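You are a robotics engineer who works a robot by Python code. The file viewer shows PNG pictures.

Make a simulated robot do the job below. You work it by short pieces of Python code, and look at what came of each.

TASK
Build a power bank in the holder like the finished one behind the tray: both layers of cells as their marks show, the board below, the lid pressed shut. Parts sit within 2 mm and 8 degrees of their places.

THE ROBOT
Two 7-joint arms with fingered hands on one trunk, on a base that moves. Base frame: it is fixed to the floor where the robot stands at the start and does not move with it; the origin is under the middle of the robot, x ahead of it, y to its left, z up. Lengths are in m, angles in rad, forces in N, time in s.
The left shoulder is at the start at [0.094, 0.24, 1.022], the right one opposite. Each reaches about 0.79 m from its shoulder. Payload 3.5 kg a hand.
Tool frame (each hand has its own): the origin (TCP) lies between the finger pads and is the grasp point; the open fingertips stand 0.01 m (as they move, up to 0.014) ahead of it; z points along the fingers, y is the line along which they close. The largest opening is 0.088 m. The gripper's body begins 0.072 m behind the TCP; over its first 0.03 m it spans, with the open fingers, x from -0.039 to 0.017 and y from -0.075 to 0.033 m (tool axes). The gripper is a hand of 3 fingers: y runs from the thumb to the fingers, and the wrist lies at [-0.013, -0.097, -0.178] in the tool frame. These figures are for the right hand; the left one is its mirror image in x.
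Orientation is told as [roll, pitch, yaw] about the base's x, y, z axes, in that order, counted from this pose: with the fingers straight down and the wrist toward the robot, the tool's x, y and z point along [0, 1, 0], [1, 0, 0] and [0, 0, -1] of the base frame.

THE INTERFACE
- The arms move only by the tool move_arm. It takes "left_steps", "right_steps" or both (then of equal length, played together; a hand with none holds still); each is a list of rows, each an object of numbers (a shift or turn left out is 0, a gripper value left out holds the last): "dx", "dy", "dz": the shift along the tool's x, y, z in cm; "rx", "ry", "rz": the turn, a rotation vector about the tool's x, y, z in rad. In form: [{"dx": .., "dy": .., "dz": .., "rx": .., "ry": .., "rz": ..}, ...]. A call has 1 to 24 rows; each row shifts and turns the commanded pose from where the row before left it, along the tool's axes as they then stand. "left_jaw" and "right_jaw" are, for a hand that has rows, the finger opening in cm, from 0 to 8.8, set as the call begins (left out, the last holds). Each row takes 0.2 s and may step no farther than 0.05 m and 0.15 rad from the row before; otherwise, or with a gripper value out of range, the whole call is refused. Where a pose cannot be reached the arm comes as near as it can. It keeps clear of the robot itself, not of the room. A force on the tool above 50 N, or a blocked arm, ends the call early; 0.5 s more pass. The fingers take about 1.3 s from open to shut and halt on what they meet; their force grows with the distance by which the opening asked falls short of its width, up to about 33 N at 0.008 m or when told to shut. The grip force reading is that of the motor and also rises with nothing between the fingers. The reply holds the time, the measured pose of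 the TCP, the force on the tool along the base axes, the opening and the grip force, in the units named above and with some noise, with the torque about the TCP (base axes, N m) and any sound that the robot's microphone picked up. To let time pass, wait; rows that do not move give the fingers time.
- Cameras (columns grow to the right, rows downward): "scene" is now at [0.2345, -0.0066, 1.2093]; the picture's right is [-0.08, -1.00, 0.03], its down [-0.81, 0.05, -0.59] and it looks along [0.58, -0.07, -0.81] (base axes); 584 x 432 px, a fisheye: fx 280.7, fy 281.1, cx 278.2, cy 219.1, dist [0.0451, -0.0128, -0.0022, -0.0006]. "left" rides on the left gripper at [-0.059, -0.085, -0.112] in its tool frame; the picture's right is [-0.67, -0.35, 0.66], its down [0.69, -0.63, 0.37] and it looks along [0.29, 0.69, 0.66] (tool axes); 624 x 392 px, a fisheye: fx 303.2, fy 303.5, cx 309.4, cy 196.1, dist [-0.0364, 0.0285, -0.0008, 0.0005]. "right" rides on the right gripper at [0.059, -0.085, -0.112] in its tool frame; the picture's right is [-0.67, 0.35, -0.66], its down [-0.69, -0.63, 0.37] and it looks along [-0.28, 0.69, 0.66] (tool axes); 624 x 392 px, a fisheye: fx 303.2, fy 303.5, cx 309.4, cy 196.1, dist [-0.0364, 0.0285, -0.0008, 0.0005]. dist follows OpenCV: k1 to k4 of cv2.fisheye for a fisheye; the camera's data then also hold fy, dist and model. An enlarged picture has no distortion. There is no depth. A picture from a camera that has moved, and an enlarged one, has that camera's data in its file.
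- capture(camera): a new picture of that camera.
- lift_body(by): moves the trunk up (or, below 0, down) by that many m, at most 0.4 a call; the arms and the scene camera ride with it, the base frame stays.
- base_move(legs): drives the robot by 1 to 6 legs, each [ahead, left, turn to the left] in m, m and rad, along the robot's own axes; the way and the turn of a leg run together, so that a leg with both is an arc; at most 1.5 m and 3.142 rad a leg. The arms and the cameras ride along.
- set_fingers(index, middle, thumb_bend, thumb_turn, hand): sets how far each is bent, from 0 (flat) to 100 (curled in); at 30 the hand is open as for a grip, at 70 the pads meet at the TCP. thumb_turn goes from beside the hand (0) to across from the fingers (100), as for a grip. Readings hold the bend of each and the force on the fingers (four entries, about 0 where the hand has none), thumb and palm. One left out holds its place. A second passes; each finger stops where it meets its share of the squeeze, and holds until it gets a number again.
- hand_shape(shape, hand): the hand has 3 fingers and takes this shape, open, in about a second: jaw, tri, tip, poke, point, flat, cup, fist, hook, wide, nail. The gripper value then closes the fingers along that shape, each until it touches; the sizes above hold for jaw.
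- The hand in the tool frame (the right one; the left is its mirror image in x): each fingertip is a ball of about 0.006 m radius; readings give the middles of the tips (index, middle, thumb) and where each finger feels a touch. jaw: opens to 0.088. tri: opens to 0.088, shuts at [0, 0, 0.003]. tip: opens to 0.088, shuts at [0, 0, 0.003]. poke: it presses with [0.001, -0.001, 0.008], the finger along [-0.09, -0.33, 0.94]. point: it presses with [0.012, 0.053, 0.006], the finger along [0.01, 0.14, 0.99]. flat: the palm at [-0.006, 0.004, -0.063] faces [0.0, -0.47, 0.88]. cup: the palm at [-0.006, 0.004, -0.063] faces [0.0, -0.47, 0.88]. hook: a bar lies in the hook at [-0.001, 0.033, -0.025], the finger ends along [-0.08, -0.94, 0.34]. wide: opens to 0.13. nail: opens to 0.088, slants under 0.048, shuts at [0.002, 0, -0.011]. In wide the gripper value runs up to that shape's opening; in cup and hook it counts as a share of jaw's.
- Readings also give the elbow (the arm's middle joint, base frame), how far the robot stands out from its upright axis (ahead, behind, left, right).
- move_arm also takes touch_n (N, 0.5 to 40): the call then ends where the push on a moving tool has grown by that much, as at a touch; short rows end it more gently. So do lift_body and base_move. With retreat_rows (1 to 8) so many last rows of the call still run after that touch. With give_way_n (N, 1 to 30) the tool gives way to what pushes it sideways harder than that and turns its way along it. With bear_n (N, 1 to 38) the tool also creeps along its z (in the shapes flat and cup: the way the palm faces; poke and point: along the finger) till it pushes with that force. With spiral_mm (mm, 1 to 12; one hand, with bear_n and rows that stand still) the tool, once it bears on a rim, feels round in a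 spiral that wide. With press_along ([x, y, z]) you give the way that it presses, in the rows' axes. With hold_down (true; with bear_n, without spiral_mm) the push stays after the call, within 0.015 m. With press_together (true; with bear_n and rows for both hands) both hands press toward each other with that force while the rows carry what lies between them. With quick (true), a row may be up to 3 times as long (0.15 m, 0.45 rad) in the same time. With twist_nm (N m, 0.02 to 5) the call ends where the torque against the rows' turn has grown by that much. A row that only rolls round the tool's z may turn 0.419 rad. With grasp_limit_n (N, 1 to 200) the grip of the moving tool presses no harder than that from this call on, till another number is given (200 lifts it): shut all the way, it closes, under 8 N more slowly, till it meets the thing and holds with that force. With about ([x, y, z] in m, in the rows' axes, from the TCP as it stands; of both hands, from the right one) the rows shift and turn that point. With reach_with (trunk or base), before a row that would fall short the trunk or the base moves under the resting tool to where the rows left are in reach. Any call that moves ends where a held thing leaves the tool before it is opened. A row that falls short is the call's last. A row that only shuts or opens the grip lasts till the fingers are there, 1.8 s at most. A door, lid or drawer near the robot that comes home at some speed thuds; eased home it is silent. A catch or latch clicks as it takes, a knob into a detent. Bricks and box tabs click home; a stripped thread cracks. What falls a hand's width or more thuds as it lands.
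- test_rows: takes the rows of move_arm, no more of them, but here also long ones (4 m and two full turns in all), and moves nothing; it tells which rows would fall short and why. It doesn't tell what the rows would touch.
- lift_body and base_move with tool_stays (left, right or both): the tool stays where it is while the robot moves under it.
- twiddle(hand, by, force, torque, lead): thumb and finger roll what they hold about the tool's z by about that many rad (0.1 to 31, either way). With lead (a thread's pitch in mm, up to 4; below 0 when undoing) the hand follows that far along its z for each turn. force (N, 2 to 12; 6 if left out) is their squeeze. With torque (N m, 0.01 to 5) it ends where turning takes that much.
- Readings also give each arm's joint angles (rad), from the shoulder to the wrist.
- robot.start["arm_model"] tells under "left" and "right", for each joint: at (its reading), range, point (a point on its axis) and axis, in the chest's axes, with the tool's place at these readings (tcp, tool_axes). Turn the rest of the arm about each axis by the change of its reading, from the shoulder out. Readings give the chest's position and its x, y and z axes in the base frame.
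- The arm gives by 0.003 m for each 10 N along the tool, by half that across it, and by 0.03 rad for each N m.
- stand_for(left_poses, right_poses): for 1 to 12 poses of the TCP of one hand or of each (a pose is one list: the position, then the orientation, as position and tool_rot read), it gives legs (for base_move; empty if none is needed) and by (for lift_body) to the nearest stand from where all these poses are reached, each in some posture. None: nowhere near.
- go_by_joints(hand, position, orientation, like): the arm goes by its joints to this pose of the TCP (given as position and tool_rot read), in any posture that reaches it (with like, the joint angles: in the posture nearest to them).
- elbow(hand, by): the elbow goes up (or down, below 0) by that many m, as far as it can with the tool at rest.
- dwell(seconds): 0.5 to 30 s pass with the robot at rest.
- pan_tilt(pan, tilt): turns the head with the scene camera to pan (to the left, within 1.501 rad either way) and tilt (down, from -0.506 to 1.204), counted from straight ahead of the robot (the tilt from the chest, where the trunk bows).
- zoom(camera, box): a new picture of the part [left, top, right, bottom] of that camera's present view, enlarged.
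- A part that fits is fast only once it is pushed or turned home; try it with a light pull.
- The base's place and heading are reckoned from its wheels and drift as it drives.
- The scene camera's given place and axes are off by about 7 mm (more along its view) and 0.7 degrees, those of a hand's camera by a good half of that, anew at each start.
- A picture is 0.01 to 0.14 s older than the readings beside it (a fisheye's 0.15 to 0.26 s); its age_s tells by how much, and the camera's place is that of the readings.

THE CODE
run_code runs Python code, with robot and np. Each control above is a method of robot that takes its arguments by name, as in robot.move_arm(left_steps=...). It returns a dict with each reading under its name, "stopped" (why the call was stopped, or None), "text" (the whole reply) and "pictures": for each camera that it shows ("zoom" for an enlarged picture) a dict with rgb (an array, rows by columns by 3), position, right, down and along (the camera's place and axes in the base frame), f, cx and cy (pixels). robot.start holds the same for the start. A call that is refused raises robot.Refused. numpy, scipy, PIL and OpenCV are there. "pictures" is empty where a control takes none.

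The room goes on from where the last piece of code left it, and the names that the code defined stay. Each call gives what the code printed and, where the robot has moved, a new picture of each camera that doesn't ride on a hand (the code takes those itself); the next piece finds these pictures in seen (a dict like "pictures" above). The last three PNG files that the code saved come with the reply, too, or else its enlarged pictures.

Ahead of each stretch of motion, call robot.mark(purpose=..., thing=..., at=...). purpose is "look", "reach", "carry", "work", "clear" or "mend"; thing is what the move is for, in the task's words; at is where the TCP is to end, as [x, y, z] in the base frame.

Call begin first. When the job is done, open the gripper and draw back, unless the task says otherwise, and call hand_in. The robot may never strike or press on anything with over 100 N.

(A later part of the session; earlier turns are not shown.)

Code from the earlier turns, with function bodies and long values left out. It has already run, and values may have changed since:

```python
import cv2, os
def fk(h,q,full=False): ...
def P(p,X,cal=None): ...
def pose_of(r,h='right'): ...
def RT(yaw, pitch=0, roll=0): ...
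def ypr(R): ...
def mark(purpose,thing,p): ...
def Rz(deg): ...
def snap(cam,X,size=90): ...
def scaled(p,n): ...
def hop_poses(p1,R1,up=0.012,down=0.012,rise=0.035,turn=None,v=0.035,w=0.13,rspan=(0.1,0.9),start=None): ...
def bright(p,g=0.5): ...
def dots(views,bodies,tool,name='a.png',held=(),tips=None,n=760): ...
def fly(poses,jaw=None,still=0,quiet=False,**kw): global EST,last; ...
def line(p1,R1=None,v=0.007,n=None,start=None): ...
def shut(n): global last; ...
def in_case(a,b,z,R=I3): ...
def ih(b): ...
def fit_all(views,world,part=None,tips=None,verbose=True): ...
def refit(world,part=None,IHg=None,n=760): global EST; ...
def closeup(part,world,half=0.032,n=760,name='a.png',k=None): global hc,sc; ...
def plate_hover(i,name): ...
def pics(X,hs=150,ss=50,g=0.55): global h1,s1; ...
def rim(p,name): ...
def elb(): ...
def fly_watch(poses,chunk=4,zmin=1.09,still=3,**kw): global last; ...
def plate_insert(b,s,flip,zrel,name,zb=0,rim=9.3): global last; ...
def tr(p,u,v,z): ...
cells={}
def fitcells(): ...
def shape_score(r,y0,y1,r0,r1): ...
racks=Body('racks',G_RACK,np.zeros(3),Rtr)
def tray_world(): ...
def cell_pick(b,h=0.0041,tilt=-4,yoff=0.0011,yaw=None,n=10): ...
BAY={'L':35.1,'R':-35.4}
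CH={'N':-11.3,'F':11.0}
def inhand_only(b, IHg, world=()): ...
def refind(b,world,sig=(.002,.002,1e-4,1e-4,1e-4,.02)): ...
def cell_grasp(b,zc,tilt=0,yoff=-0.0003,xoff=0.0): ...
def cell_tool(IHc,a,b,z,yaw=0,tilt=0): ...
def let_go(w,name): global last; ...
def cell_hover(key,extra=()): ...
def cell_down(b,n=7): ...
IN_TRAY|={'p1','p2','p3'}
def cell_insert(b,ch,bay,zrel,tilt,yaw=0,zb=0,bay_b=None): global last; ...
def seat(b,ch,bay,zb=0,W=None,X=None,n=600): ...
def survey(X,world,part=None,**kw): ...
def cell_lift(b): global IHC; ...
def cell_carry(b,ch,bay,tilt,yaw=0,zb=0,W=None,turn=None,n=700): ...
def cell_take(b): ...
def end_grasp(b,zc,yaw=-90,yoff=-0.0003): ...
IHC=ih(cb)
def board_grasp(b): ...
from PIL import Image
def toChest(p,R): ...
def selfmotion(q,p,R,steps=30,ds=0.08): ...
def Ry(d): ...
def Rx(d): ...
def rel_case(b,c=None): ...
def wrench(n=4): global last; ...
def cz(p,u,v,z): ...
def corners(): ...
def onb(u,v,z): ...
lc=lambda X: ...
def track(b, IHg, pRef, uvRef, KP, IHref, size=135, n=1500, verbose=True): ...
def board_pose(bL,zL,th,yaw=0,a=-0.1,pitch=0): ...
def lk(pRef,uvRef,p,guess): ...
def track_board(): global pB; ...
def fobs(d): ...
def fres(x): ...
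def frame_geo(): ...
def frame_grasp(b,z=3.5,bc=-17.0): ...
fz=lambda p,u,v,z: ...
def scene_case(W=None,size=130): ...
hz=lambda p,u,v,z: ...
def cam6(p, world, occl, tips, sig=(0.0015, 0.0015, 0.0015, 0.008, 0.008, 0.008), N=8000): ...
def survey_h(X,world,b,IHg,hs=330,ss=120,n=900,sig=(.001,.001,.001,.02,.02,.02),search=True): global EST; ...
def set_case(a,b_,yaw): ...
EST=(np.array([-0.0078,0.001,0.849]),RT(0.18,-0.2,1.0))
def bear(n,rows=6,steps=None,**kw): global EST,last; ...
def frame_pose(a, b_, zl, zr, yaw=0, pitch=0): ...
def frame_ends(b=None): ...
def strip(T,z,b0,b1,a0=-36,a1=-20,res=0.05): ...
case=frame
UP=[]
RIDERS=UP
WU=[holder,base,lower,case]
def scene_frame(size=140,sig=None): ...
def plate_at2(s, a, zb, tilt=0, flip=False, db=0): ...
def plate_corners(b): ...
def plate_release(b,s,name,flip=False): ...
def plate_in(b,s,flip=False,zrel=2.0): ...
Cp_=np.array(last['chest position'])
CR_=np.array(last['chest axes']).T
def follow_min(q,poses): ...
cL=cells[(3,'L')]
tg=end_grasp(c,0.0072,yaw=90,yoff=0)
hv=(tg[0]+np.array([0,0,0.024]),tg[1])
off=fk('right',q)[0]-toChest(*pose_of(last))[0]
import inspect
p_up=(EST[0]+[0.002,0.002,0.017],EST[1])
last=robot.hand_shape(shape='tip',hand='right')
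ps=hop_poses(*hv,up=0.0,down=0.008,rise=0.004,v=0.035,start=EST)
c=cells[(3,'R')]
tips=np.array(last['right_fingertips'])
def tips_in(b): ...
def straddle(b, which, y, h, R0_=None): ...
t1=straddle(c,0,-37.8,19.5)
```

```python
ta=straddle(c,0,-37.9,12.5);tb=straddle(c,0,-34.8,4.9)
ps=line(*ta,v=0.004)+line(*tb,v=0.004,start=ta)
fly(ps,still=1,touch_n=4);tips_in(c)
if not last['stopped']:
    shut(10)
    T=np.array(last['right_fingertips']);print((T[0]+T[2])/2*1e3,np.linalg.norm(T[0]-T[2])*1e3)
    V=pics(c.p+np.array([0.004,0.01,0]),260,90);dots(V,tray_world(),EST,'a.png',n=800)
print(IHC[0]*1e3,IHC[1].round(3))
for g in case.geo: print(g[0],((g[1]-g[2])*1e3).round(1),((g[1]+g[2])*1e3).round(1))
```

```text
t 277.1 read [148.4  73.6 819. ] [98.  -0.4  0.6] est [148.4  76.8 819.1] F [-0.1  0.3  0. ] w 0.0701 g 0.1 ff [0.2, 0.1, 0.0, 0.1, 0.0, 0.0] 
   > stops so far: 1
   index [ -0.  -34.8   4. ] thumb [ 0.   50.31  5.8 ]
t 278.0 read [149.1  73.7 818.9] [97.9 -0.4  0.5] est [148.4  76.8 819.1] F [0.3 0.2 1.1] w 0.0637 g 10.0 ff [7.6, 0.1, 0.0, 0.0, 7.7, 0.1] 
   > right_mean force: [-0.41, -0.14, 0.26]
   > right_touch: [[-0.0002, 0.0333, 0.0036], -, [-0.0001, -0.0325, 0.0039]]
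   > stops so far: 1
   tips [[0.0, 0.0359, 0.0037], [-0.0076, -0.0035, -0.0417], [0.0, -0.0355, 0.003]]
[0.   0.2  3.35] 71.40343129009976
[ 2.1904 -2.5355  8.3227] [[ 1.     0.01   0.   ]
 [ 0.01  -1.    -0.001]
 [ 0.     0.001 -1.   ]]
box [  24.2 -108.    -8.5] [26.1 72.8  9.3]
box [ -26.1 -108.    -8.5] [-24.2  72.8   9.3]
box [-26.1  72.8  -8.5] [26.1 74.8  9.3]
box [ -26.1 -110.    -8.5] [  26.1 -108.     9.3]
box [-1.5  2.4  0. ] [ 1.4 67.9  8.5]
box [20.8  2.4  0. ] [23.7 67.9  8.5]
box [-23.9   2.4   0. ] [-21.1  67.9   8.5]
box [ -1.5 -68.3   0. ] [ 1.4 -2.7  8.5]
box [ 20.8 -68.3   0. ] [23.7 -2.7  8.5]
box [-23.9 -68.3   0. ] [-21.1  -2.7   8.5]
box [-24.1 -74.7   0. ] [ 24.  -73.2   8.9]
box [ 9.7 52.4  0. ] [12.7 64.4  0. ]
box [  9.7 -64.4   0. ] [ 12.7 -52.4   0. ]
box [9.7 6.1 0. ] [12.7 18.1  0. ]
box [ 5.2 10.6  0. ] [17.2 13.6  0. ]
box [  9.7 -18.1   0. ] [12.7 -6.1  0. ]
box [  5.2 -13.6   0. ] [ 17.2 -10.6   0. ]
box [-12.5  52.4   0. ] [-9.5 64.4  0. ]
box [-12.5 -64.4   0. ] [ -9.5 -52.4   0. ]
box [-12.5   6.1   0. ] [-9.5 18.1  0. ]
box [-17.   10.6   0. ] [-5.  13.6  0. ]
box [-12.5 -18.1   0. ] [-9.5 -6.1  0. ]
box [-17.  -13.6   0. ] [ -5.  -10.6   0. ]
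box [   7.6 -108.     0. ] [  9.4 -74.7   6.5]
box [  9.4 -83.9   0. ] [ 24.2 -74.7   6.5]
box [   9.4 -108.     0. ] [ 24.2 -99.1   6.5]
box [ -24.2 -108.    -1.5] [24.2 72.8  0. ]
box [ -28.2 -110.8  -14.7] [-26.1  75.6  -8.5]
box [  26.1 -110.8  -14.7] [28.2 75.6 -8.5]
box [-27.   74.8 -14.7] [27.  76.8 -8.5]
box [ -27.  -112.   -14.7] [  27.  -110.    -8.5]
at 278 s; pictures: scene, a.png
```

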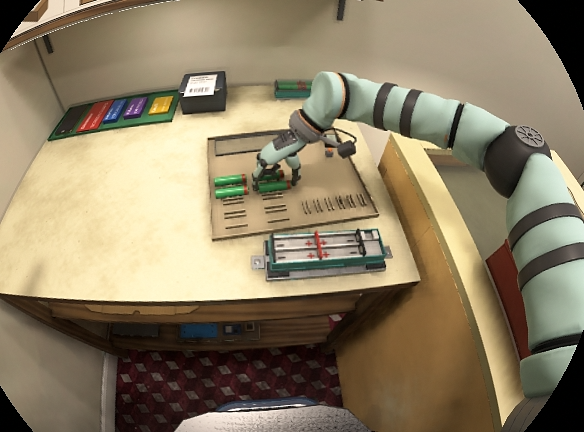

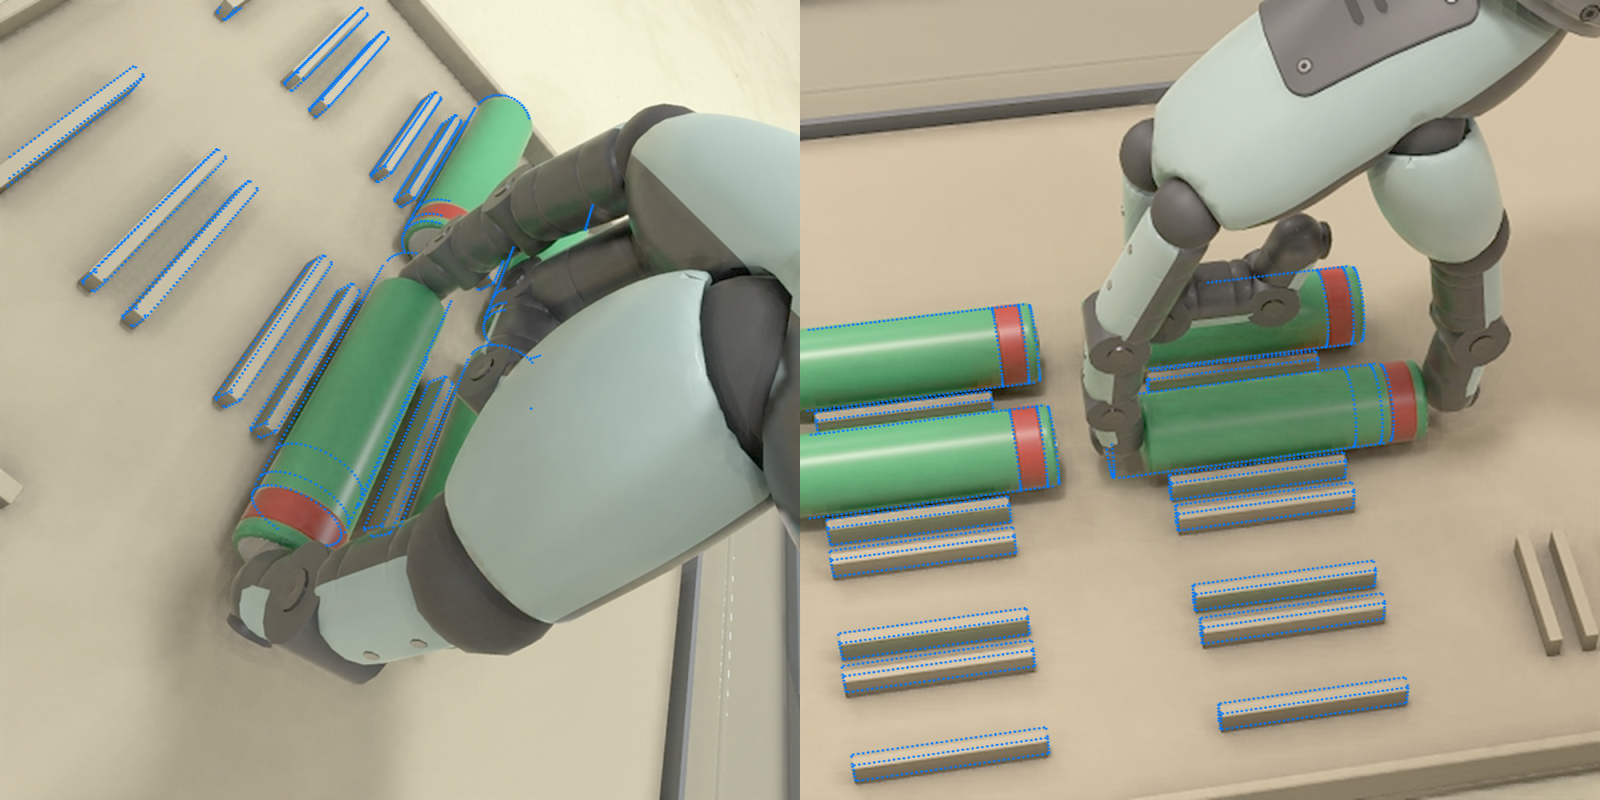

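```python
IN_TRAY.discard(c.name)
c.p=c.p+c.R@np.array([0,0.008,0]);c.sig=[.0005,.0015,.0005,.01,1e-4,.01]
survey(c.p+np.array([0.004,0.01,0]),tray_world(),c,hs=260,ss=90,n=700,IHg=ih(c))
IHC=ih(c);print(IHC[0]*1e3,IHC[1].round(3))
CY=np.degrees(np.arctan2(case.R[1,0],case.R[0,0]));print(CY)
tg=cell_tool(IHC,CH['F'],BAY['R'],32,-90,0);print(tg[0]*1e3,ypr(tg[1]))
ps=hop_poses(*tg,up=0.02,down=0.006,rise=0.03,turn=172,v=0.016,w=0.12,rspan=(0.05,0.9),start=EST)
q=np.array(last['right_joints']) if 'right_joints' in last else None
print([k for k in last.keys()])
for p_,R_ in ps: print((p_*1e3).round(1),ypr(R_).round(1))
```

```text
coarse [-1.2 -1.2  1. ]
tool off [ 0.3  0.7 -0.4 -2.3  0.7 -0.9] true [147.7  75.5 819.2] [98.02  0.12  0.06]
   [('right', 'c3L', 122, 123, 0.09), ('right', 'c4L', 43, 81, 0.23), ('right', 'c4R', 49, 67, 0.21), ('scene', 'c3L', 164, 169, 0.11), ('scene', 'c4L', 158, 164, 0.1), ('scene', 'c4R', 152, 171, 0.14)]
   scores [2.15, 2.15, 2.15] 2.19
   c3R [158.52  54.77 811.37] rpy [  -0.42    0.02 -173.15] in hand [-0.62  0.63  7.82]
   true-read [-1.4  1.8  0.3]
[-0.6162  0.6305  7.8247] [[ 1.     0.006  0.001]
 [ 0.006 -1.    -0.009]
 [ 0.001  0.009 -1.   ]]
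0.6492995379245473
[  2.2181 -15.3051 874.0319] [-89.0287   0.5959   0.002 ]
['stopped', 'text', 'time_s', 'left_position', 'left_tool_rot', 'left_wrist_force', 'left_mean force', 'left_moment', 'left_gripper_width', 'left_grip_force', 'left_shape', 'left_bend', 'left_finger forces', 'left_fingertips', 'left_joint angles', 'left_elbow', 'right_position', 'right_tool_rot', 'right_wrist_force', 'right_mean force', 'right_moment', 'right_gripper_width', 'right_grip_force', 'right_shape', 'right_bend', 'right_finger forces', 'right_fingertips', 'right_touch', 'right_joint angles', 'right_elbow', "right joints allow a turn about the tool's z of", 'trunk travel left (down, up)', 'robot x, y, heading', 'stands out', 'chest position', 'chest axes', 'head pan, tilt', 'stops so far', 'pictures']
[147.7  75.5 827.3] [98.   0.1  0.1]
[147.7  75.5 839.2] [98.   0.1  0.1]
[147.   75.  847.7] [98.   0.1  0.1]
[145.1  73.9 854.8] [104.1   0.1   0.1]
[142.6  72.3 860.5] [110.8   0.2   0.1]
[139.3  70.3 865.8] [117.5   0.2   0.1]
[135.4  67.8 870.6] [124.2   0.2   0. ]
[130.9  65.  875.1] [131.    0.2   0. ]
[125.8  61.8 879.1] [137.7   0.2   0. ]
[120.2  58.4 882.7] [144.4   0.3   0. ]
[114.2  54.6 886. ] [151.1   0.3   0. ]
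[107.9  50.7 888.8] [157.8   0.3   0. ]
[101.3  46.5 891.3] [164.6   0.3   0. ]
[ 94.4  42.2 893.4] [171.3   0.3   0. ]
[ 87.3  37.8 895.2] [178.    0.3   0. ]
[ 80.2  33.4 896.6] [-175.3    0.4    0. ]
[ 73.   28.9 897.7] [-168.6    0.4    0. ]
[ 65.8  24.4 898.5] [-161.8    0.4    0. ]
[ 58.7  19.9 898.9] [-155.1    0.4    0. ]
[ 51.7  15.6 899. ] [-148.4    0.4    0. ]
[ 45.   11.4 898.9] [-141.7    0.5    0. ]
[ 38.5   7.3 898.4] [-135.     0.5    0. ]
[ 32.3   3.5 897.6] [-128.2    0.5    0. ]
[ 26.6  -0.1 896.6] [-121.5    0.5    0. ]
[ 21.2  -3.4 895.3] [-114.8    0.5    0. ]
[ 16.5  -6.4 893.8] [-108.1    0.5    0. ]
[ 12.3  -9.  892. ] [-101.4    0.6    0. ]
[  8.7 -11.3 890. ] [-94.6   0.6   0. ]
[  4.6 -13.8 886.3] [-89.    0.6   0. ]
[  2.2 -15.3 880. ] [-89.    0.6   0. ]
[  2.2 -15.3 874. ] [-89.    0.6   0. ]
at 278 s; pictures: a.png
```

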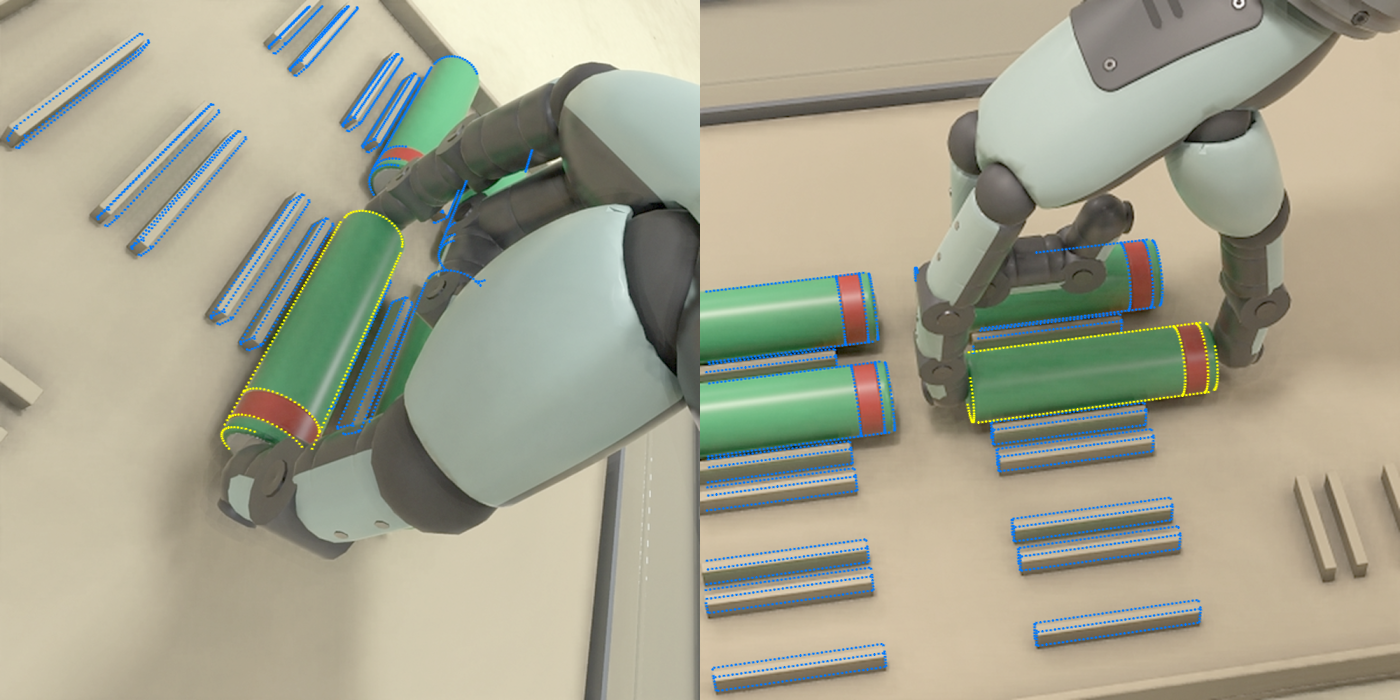

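```python
def predict(ps,every=3):
    global q,off,Cp_,CR_
    q=np.array(last['right_joint angles']);pc=toChest(*pose_of(last))[0];off=fk('right',q,True)[0]-pc
    o=follow_min(q,ps)
    for k in list(range(0,len(o),every))+[len(o)-1]: print(k,ypr(ps[k][1])[0].round(0),o[k][0].round(2),o[k][1].round(3),o[k][2].round(3))
    return o
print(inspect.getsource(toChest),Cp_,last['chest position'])
print([ (j['range']) for j in robot.start['arm_model']['right']['joints']] if 'joints' in robot.start['arm_model']['right'] else robot.start['arm_model']['right'])
o=predict(ps)
```

```text
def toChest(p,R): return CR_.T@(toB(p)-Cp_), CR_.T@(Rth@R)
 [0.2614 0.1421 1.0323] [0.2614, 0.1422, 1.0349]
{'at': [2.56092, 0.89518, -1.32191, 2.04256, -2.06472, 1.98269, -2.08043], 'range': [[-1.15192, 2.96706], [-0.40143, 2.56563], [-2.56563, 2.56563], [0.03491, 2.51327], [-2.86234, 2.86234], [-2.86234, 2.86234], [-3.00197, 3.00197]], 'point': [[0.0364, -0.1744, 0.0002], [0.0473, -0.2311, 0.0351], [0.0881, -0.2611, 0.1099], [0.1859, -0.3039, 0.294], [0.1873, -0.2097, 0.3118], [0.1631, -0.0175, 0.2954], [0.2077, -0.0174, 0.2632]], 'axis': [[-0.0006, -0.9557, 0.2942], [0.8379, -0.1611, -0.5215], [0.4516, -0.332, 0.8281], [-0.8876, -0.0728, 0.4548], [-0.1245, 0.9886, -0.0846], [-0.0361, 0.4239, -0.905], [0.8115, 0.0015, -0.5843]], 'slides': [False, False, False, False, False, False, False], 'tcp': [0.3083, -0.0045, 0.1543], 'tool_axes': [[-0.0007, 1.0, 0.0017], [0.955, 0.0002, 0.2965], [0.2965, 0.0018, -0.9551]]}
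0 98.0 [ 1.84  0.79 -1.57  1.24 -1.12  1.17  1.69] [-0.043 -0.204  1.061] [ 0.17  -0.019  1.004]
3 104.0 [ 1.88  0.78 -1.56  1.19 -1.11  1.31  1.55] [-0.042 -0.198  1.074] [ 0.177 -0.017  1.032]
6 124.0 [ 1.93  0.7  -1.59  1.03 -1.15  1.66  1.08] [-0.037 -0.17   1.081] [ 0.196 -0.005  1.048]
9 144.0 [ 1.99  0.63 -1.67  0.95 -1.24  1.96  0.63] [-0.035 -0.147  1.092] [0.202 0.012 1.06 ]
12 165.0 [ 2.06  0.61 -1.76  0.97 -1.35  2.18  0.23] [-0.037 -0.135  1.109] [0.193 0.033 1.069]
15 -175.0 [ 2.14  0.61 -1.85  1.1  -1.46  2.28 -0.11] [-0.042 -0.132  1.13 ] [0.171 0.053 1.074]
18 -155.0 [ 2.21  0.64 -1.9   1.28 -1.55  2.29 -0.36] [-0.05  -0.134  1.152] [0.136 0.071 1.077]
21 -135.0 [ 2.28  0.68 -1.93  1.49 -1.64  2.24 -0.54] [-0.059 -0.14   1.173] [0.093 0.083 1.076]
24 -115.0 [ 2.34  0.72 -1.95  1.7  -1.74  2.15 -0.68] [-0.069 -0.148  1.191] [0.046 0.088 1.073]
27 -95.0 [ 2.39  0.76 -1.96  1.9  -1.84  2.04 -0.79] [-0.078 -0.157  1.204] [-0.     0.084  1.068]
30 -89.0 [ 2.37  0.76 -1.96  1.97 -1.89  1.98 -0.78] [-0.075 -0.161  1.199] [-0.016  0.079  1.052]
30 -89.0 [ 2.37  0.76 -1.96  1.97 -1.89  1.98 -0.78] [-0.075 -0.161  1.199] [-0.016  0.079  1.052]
at 278 s; pictures: none, as the robot has not moved
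```

```python
mark('carry','cell',cell_tool(IHC,CH['F'],BAY['R'],21.6,-90,0)[0])
fly(ps,still=3);print(elb())
c.sig=[.001,.001,.0015,.04,1e-4,.04]
survey(in_case(CH['F']/2,BAY['R'],18)[0],WU+UP,c,hs=230,ss=85,n=800,IHg=IHC);rel_case(c)
```

```text
t 285.4 read [  1.8 -18.2 872.2] [-88.9   1.   -0.5] est [  2.2 -15.3 874. ] F [ 0.4  0.1 -1.4] w 0.0614 g 9.5 ff [8.7, 0.1, 0.1, 0.1, 8.7, 0.0] 
   > right_mean force: [-0.49, -0.31, -0.62]
   > right_touch: [[-0.0003, 0.033, 0.0037], -, [0.0014, -0.0319, 0.0048]]
   > stops so far: 1
[-0.0765 -0.1654  1.2002]
coarse [-0.7 -1.9  0.5]
tool off [ 0.9 -0.2  0.1 10.2 12.6  0.1] true [  1.7 -18.  873.6] [-89.03   1.19  -0.71]
   [('right', 'holder', 131, 141, 0.13), ('right', 'base', 291, 297, 0.11), ('right', 'frame', 2118, 2222, 0.08), ('scene', 'holder', 83, 103, 0.17), ('scene', 'base', 266, 293, 0.12), ('scene', 'frame', 1983, 2123, 0.11)]
   frame [ -0.25   0.33 833.94] rpy [ 0.05  0.15 -0.17] sd [0.04 0.08 0.07] [0.03 0.03 0.02]
   scores [2.06, 2.06, 2.06] 2.1
   c3R [ 10.76 -36.67 866.14] rpy [-0.25  0.8  -0.2 ] in hand [ 0.18 -0.4   7.43]
   true-read [-0.   0.2  1.4]
   c3R in frame [ 11.05 -36.94  32.25] rpy [-0.29  0.65 -0.03]
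at 285 s; pictures: scene, a.png
```

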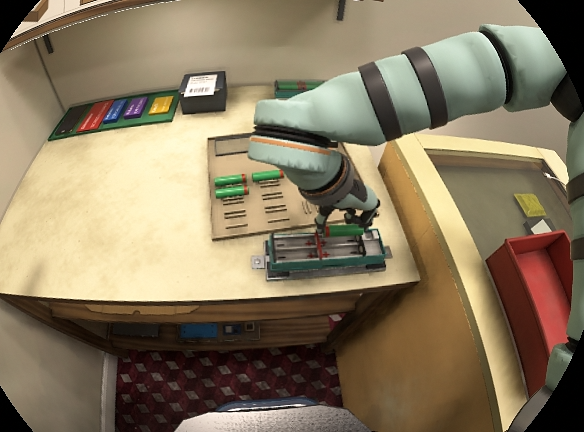

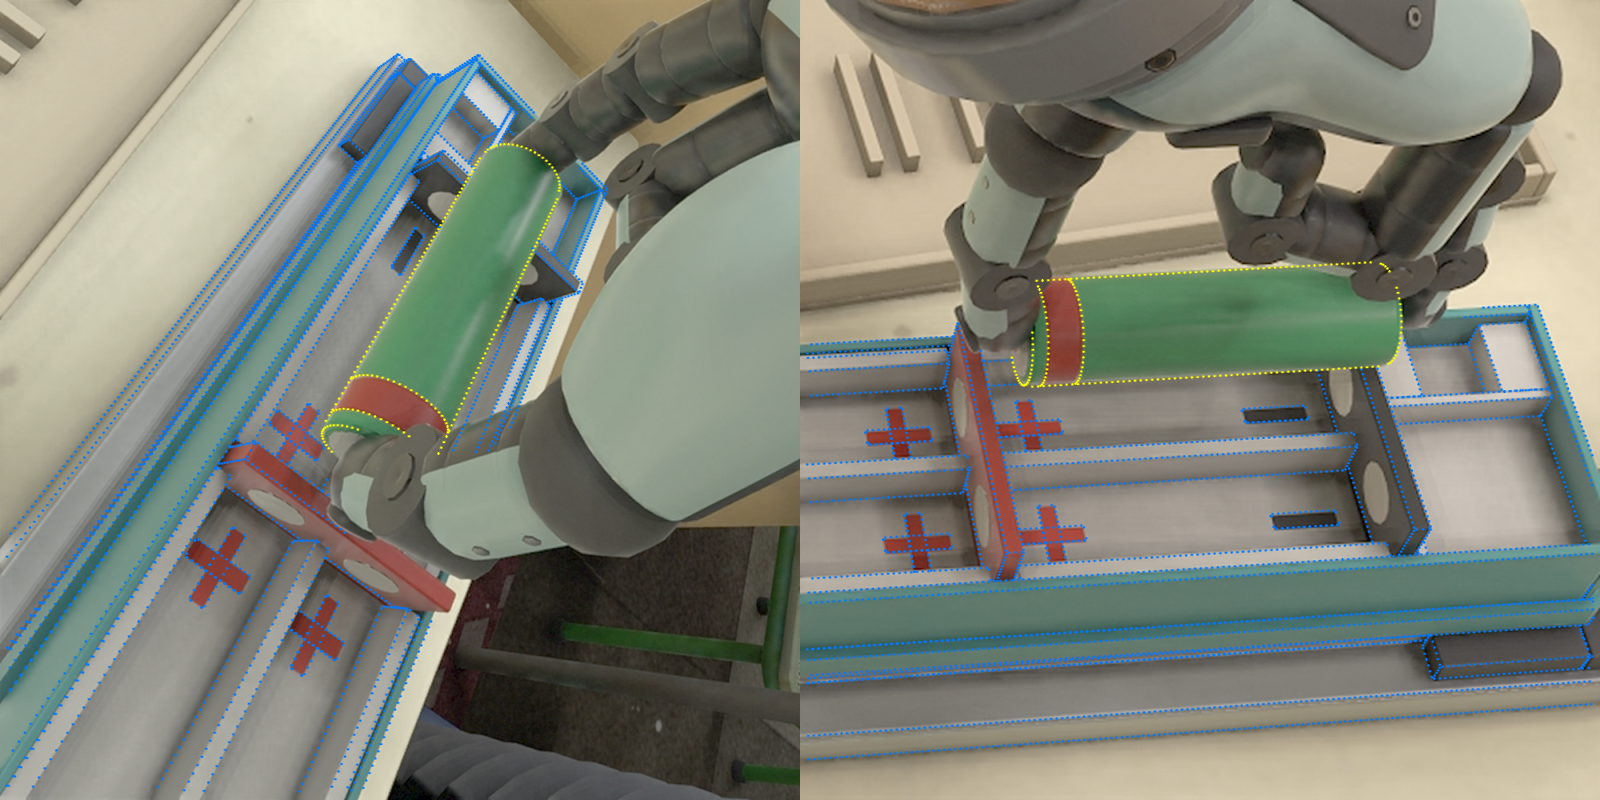

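```python
print(last['right_fingertips'])
for b in UP: rel_case(b)
IHC=ih(c)
ok=cell_insert(c,'F','R',21.6,0,yaw=-90);print(ok)
survey(in_case(CH['F']/2,BAY['R'],18)[0],WU+UP,c,hs=230,ss=85,n=800,IHg=IHC);rel_case(c)
```

```text
[[0.0, 0.0359, 0.0037], [-0.0072, -0.0021, -0.0492], [0.0009, -0.0359, 0.0029]]
   p3 in frame [ 0.48 70.48  8.99] rpy [0.25 0.02 0.48]
   p2 in frame [0.2  0.01 8.74] rpy [0.66 0.09 0.6 ]
   p1 in frame [ -0.12 -70.58   8.87] rpy [  -0.85    0.07 -178.83]
t 286.9 read [  4.6 -15.3 863.4] [-89.    1.5   0.1] est [  1.6 -16.5 862.9] F [ 0.1 -1.1  0.2] w 0.0614 g 9.7 ff [8.8, 0.0, 0.0, 0.0, 8.8, 0.1] 
   > right_touch: [[-0.0002, 0.0331, 0.0037], -, [0.0007, -0.0316, 0.0036]]
   > stops so far: 1
True
coarse [-1.2 -1.2 -0.2]
tool off [ 0.3  0.   0.1  2.2  6.9 -0.6] true [  2.  -16.6 863.3] [-89.03   1.62  -0.39]
   [('right', 'holder', 123, 130, 0.15), ('right', 'base', 267, 277, 0.11), ('right', 'frame', 1911, 2006, 0.09), ('scene', 'holder', 85, 103, 0.16), ('scene', 'base', 272, 293, 0.12), ('scene', 'frame', 1936, 2078, 0.11)]
   frame [ -0.21   0.3  833.83] rpy [ 0.04  0.15 -0.18] sd [0.04 0.08 0.07] [0.03 0.03 0.02]
   scores [2.12, 2.12, 2.12] 2.12
   c3R [ 10.94 -35.1  856.02] rpy [ 0.03  0.48 -0.37] in hand [ 0.03 -0.57  7.26]
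   true-read [-2.6 -1.3 -0.1]
   c3R in frame [ 11.2  -35.35  22.25] rpy [-0.01  0.33 -0.19]
at 287 s; pictures: scene, a.png
```

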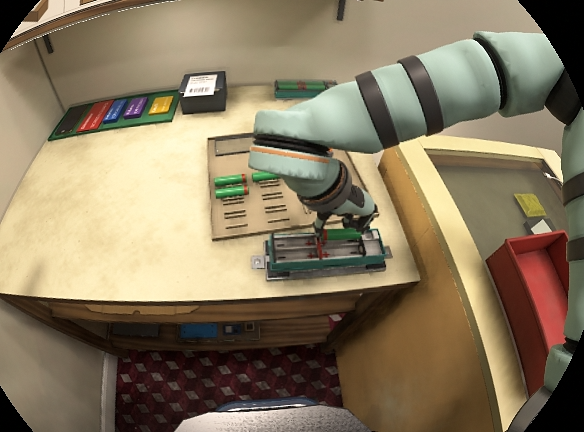

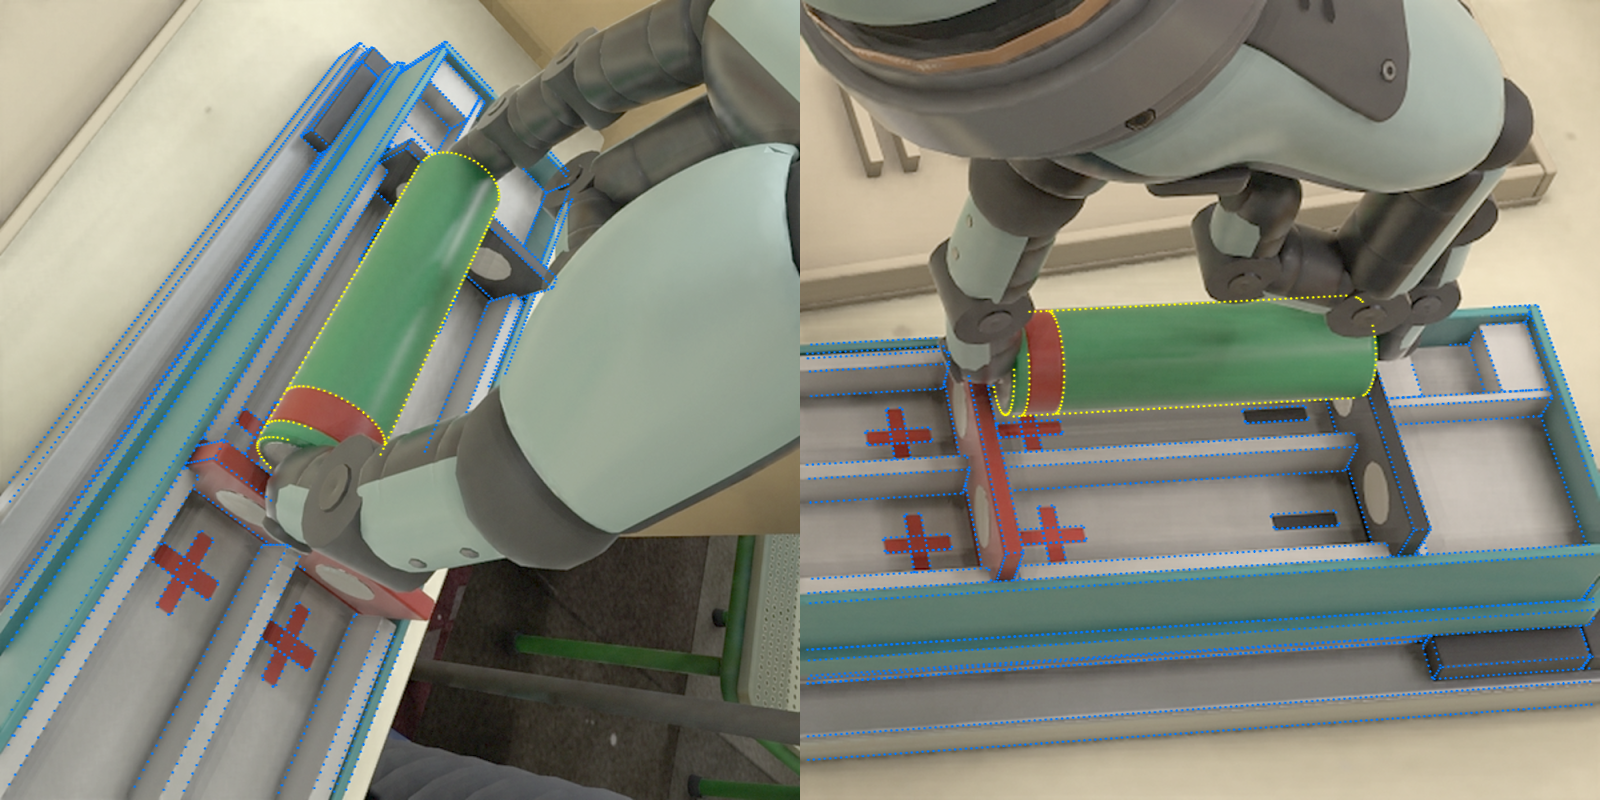

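```python
let_go(7.9,'cell')
seat(c,'F','R',W=WU+UP,n=800);rel_case(c)
```

```text
t 288.1 read [  4.6 -15.3 863.5] [-89.    1.5   0.1] est [  2.  -16.6 863.3] F [-1.1  0.  -0.2] w 0.0797 g 0.1 ff [0.1, 0.1, 0.1, 0.0, 0.0, 0.1] 
   > right_mean force: [0.15, 0.23, -0.23]
   > stops so far: 1
coarse [-0.6 -2.1 -0.9]
tool off [ 0.1  0.9  0.6 -4.5  1.   2. ] true [  2.  -17.3 863.2] [-88.92   1.36  -0.45]
   [('right', 'holder', 104, 137, 0.13), ('right', 'base', 217, 234, 0.11), ('right', 'frame', 1467, 1793, 0.07), ('right', 'c3R', 197, 221, 0.08), ('scene', 'holder', 44, 58, 0.13), ('scene', 'base', 255, 257, 0.08), ('scene', 'frame', 1632, 1762, 0.1), ('scene', 'c3R', 122, 153, 0.12)]
   frame [ -0.34   0.32 834.  ] rpy [ 0.06  0.16 -0.15] sd [0.04 0.11 0.08] [0.03 0.03 0.03]
   c3R [ 10.25 -34.79 842.44] rpy [-0.41  0.15 -0.39] sd [0.05 0.13 0.1 ] [0.15 0.01 0.1 ]
   true-read [-2.6 -2.  -0.3]
   c3R in frame [ 10.65 -35.08   8.51] rpy [-0.47 -0.01 -0.24]
at 288 s; pictures: scene, a.png
```

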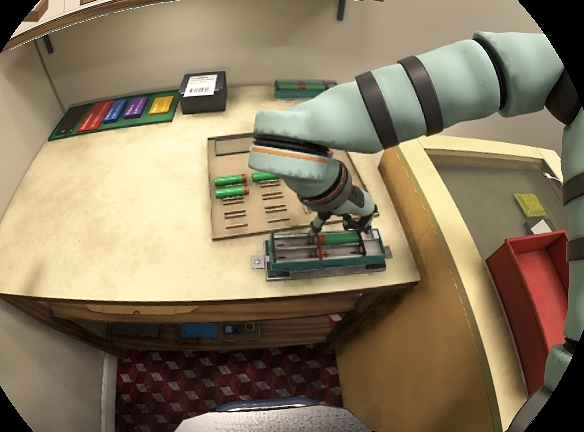

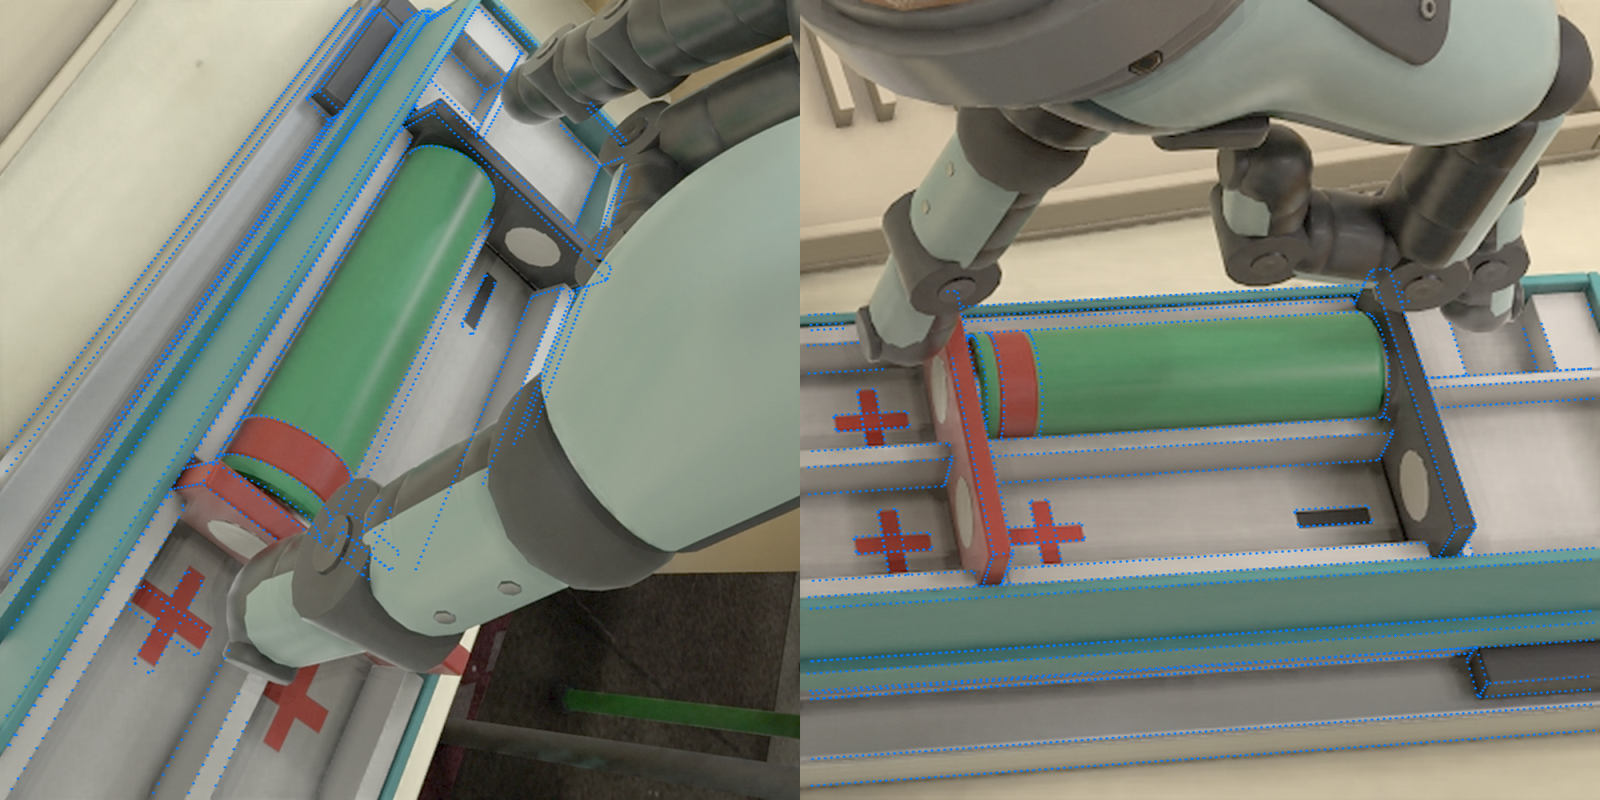

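```python
def placed(b):
    b.use=False;b.sig=None
    if b not in UP: UP.append(b)
placed(c);print(RIDERS is UP)
c=cells[(3,'L')]
tg=end_grasp(c,0.0075,yaw=-90,yoff=0);hv=(tg[0]+[0,0,0.016],tg[1]);print(hv[0]*1e3,ypr(hv[1]))
ps=hop_poses(*hv,up=0.006,down=0.008,rise=0.008,v=0.035,start=EST)
for p_,R_ in ps: print((p_*1e3).round(1),ypr(R_).round(1))
mark('reach','cell',tg[0])
fly(ps,jaw=7.3,still=3);print(elb(),last['right_fingertips'])
survey(c.p+np.array([0.012,-0.015,0]),tray_world(),hs=260,ss=90,n=800);tips_in(c)
```

```text
True
[137.314  159.9604 835.4   ] [-82.6831   0.       0.    ]
[  2.  -17.3 869.2] [-88.9   1.4  -0.4]
[ 12.7  -3.3 872.5] [-88.4   1.2  -0.4]
[ 32.7  23.  873.6] [-87.3   1.   -0.3]
[ 52.8  49.3 873.2] [-86.5   0.8  -0.3]
[ 72.8  75.5 871.7] [-85.7   0.7  -0.2]
[ 92.8 101.7 868.9] [-84.9   0.5  -0.1]
[112.7 127.7 864. ] [-84.    0.3  -0.1]
[131.8 152.7 854.3] [-82.9   0.   -0. ]
[137.3 160.  843.4] [-82.7   0.    0. ]
[137.3 160.  835.4] [-82.7   0.    0. ]
t 292.0 read [139.2 160.6 837.1] [-82.8  -0.1   0.5] est [137.3 160.  835.4] F [-0.  -0.4 -0.7] w 0.0728 g 0.0 ff [0.0, 0.0, 0.1, 0.0, 0.0, 0.0] 
   > right_mean force: [-0.09, 0.44, 0.16]
   > stops so far: 1
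[-0.0687  0.0301  1.0641] [[0.0003, 0.0418, 0.0036], [-0.0079, -0.0026, -0.0387], [-0.0003, -0.0428, 0.0031]]
coarse [ 1.1  2.6 -0.7]
tool off [-0.1  0.1 -0.1 -1.4 -2.4 -3.1] true [138.3 162.4 835.4] [-82.86  -0.1    0.13]
   [('right', 'c3L', 233, 242, 0.12), ('right', 'c4L', 253, 258, 0.09), ('right', 'c4R', 225, 247, 0.15), ('scene', 'c3L', 224, 228, 0.14), ('scene', 'c4L', 137, 156, 0.14), ('scene', 'c4R', 126, 165, 0.17)]
   true-read [-0.9  1.8 -1.7]
   index [-1.12 39.51 19.93] thumb [ -0.79 -45.1   20.28]
at 292 s; pictures: scene, a.png
```

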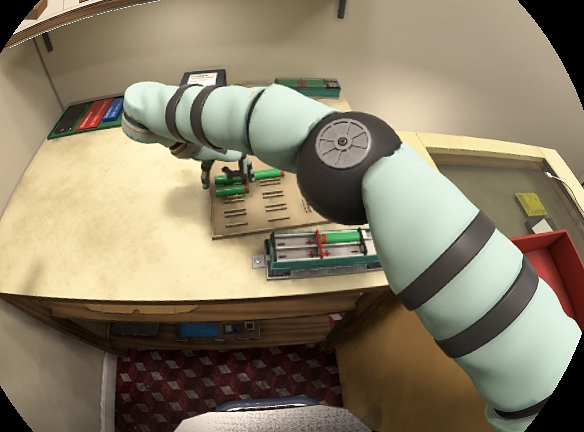

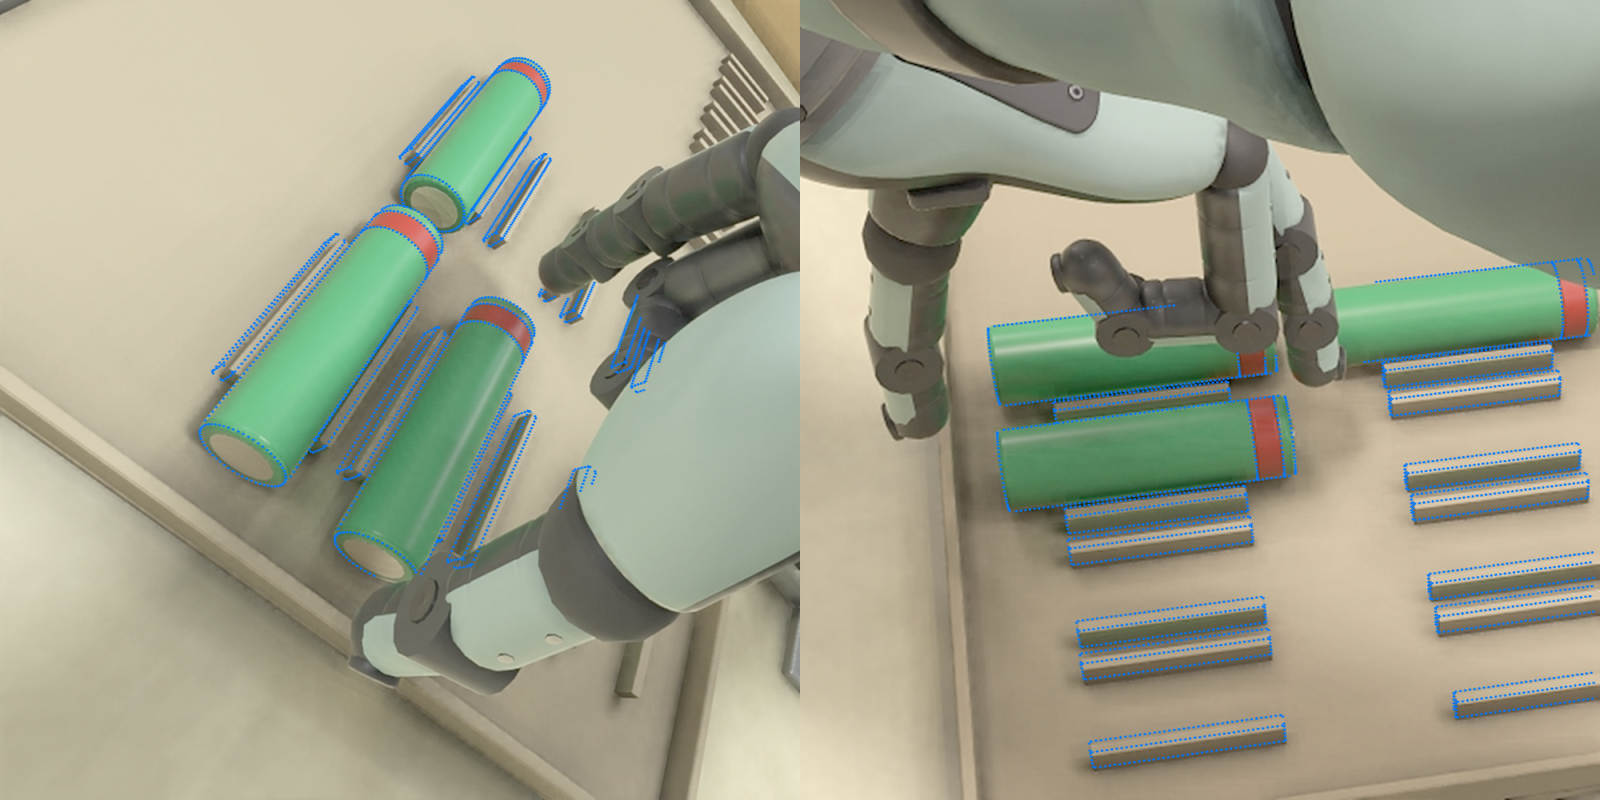

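```python
ta=straddle(c,2,-40.0,13);tb=straddle(c,2,-40.0,4.5)
fly(line(*ta,v=0.006)+line(*tb,v=0.005,start=ta),still=1,touch_n=4);tips_in(c)
def pinch(c):
    global IHC
    shut(10);T=np.array(last['right_fingertips']);m=EST[0]+EST[1]@((T[0]+T[2])/2)
    c.p=c.p+c.R[:,1]*((m-c.p)@c.R[:,1]);IN_TRAY.discard(c.name);c.sig=[.0005,.001,.0005,.01,1e-4,.01]
    W=tray_world() if len(tray_world())>1 else [racks]
    survey(c.p+np.array([0.012,-0.015,0]),W,c,hs=260,ss=90,n=700,IHg=ih(c));IHC=ih(c)
if not last['stopped']: pinch(c)
```

```text
t 293.6 read [137.6 156.4 820.9] [-83.   -0.1   0.6] est [138.  157.2 819.8] F [0.2 0.1 0.8] w 0.0728 g 0.1 ff [0.0, 0.0, 0.0, 0.1, 0.0, 0.0] 
   > stops so far: 1
   index [ 0.   44.6   4.25] thumb [ -0.   -40.     4.75]
t 294.9 read [137.7 156.3 821.2] [-82.9   0.    0.4] est [138.  157.2 819.8] F [ 0.2 -1.1  0.4] w 0.0623 g 10.0 ff [9.0, 0.0, 0.1, 0.0, 8.7, 0.1] 
   > right_mean force: [-0.19, 0.13, -0.01]
   > right_touch: [[0.0002, 0.0316, 0.0046], -, [-0.0001, -0.0325, 0.0031]]
   > stops so far: 1
   tips [[-0.0006, 0.0357, 0.0042], [-0.0079, -0.0032, -0.0431], [-0.0003, -0.036, 0.003]]
coarse [1.1 0.7 1.5]
tool off [-0.2 -0.1 -0.2  0.9  0.2  0.1] true [138.  157.6 821.4] [-83.08   0.05  -0.  ]
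   [('right', 'c4L', 247, 258, 0.15), ('right', 'c4R', 238, 245, 0.14), ('scene', 'c4L', 78, 105, 0.17), ('scene', 'c4R', 128, 181, 0.14)]
   scores [2.18, 2.18, 2.18] 2.22
   c3L [149.4  136.4  811.84] rpy [   0.04   -0.01 -173.73] in hand [-0.12 -0.14  9.55]
   true-read [0.3 1.2 0.2]
at 295 s; pictures: scene, a.png
```

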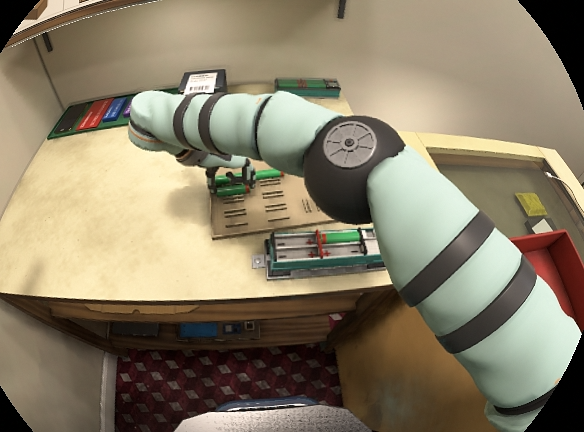

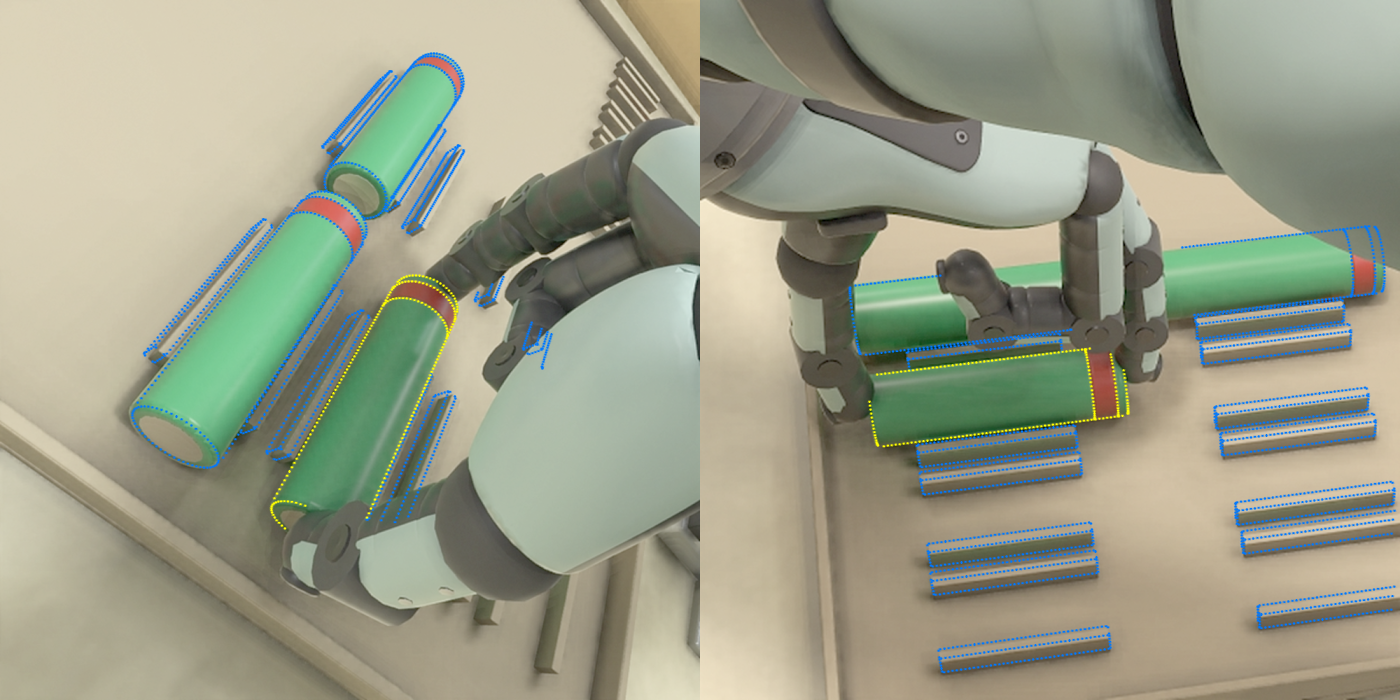

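```python
for k in range(2):
    survey(c.p+np.array([0.012,-0.015,0]),tray_world(),c,hs=260,ss=90,n=700,IHg=ih(c))
cc=c.copy();cc.sig=[.001,.001,.0015,.02,1e-4,.02];p=inhand_only(cc,ih(c))
a=bright(scaled(snap('scene',c.p,60),1200),0.55);dots([a],[c],EST,'a.png',held=[c],n=1200)
im=np.array(Image.open('a.png'));
for t in np.array(last['right_fingertips'])[[0,2]]:
    X=EST[0]+EST[1]@t;u=P(a,X);r=np.linalg.norm(P(a,X+[0,0.006,0])-u);cv2.circle(im,tuple(u.astype(int)),int(r),(255,0,255),1)
Image.fromarray(im).save('a.png')
```

```text
coarse [0.6 0.3 0.3]
tool off [-0.1 -0.1 -0.1  0.1  0.1 -0.1] true [138.  157.5 821.4] [-83.09   0.06  -0.01]
   [('right', 'c4L', 248, 258, 0.15), ('right', 'c4R', 237, 245, 0.15), ('scene', 'c4L', 82, 105, 0.18), ('scene', 'c4R', 126, 181, 0.14)]
   scores [2.23, 2.23, 2.23] 2.23
   c3L [149.4  136.41 811.84] rpy [   0.03   -0.02 -173.72] in hand [-0.12 -0.16  9.55]
   true-read [0.3 1.2 0.2]
coarse [0.4 0.2 0.3]
tool off [-0.2 -0.5 -0.5 -1.7 -0.   0.1] true [138.  157.2 821. ] [-83.08  -0.04  -0.02]
   [('right', 'c4L', 250, 258, 0.14), ('right', 'c4R', 236, 245, 0.15), ('scene', 'c4L', 81, 104, 0.2), ('scene', 'c4R', 122, 180, 0.14)]
   scores [2.22, 2.22, 2.22] 2.22
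   c3L [149.45 136.47 811.77] rpy [  -0.06   -0.   -173.64] in hand [ 0.   -0.58  9.23]
   true-read [ 0.3  0.8 -0.2]
   c3L [149.44 135.43 811.42] rpy [  -0.84    0.09 -174.45] in hand [-0.12  0.45  9.58]
at 295 s; pictures: a.png
```

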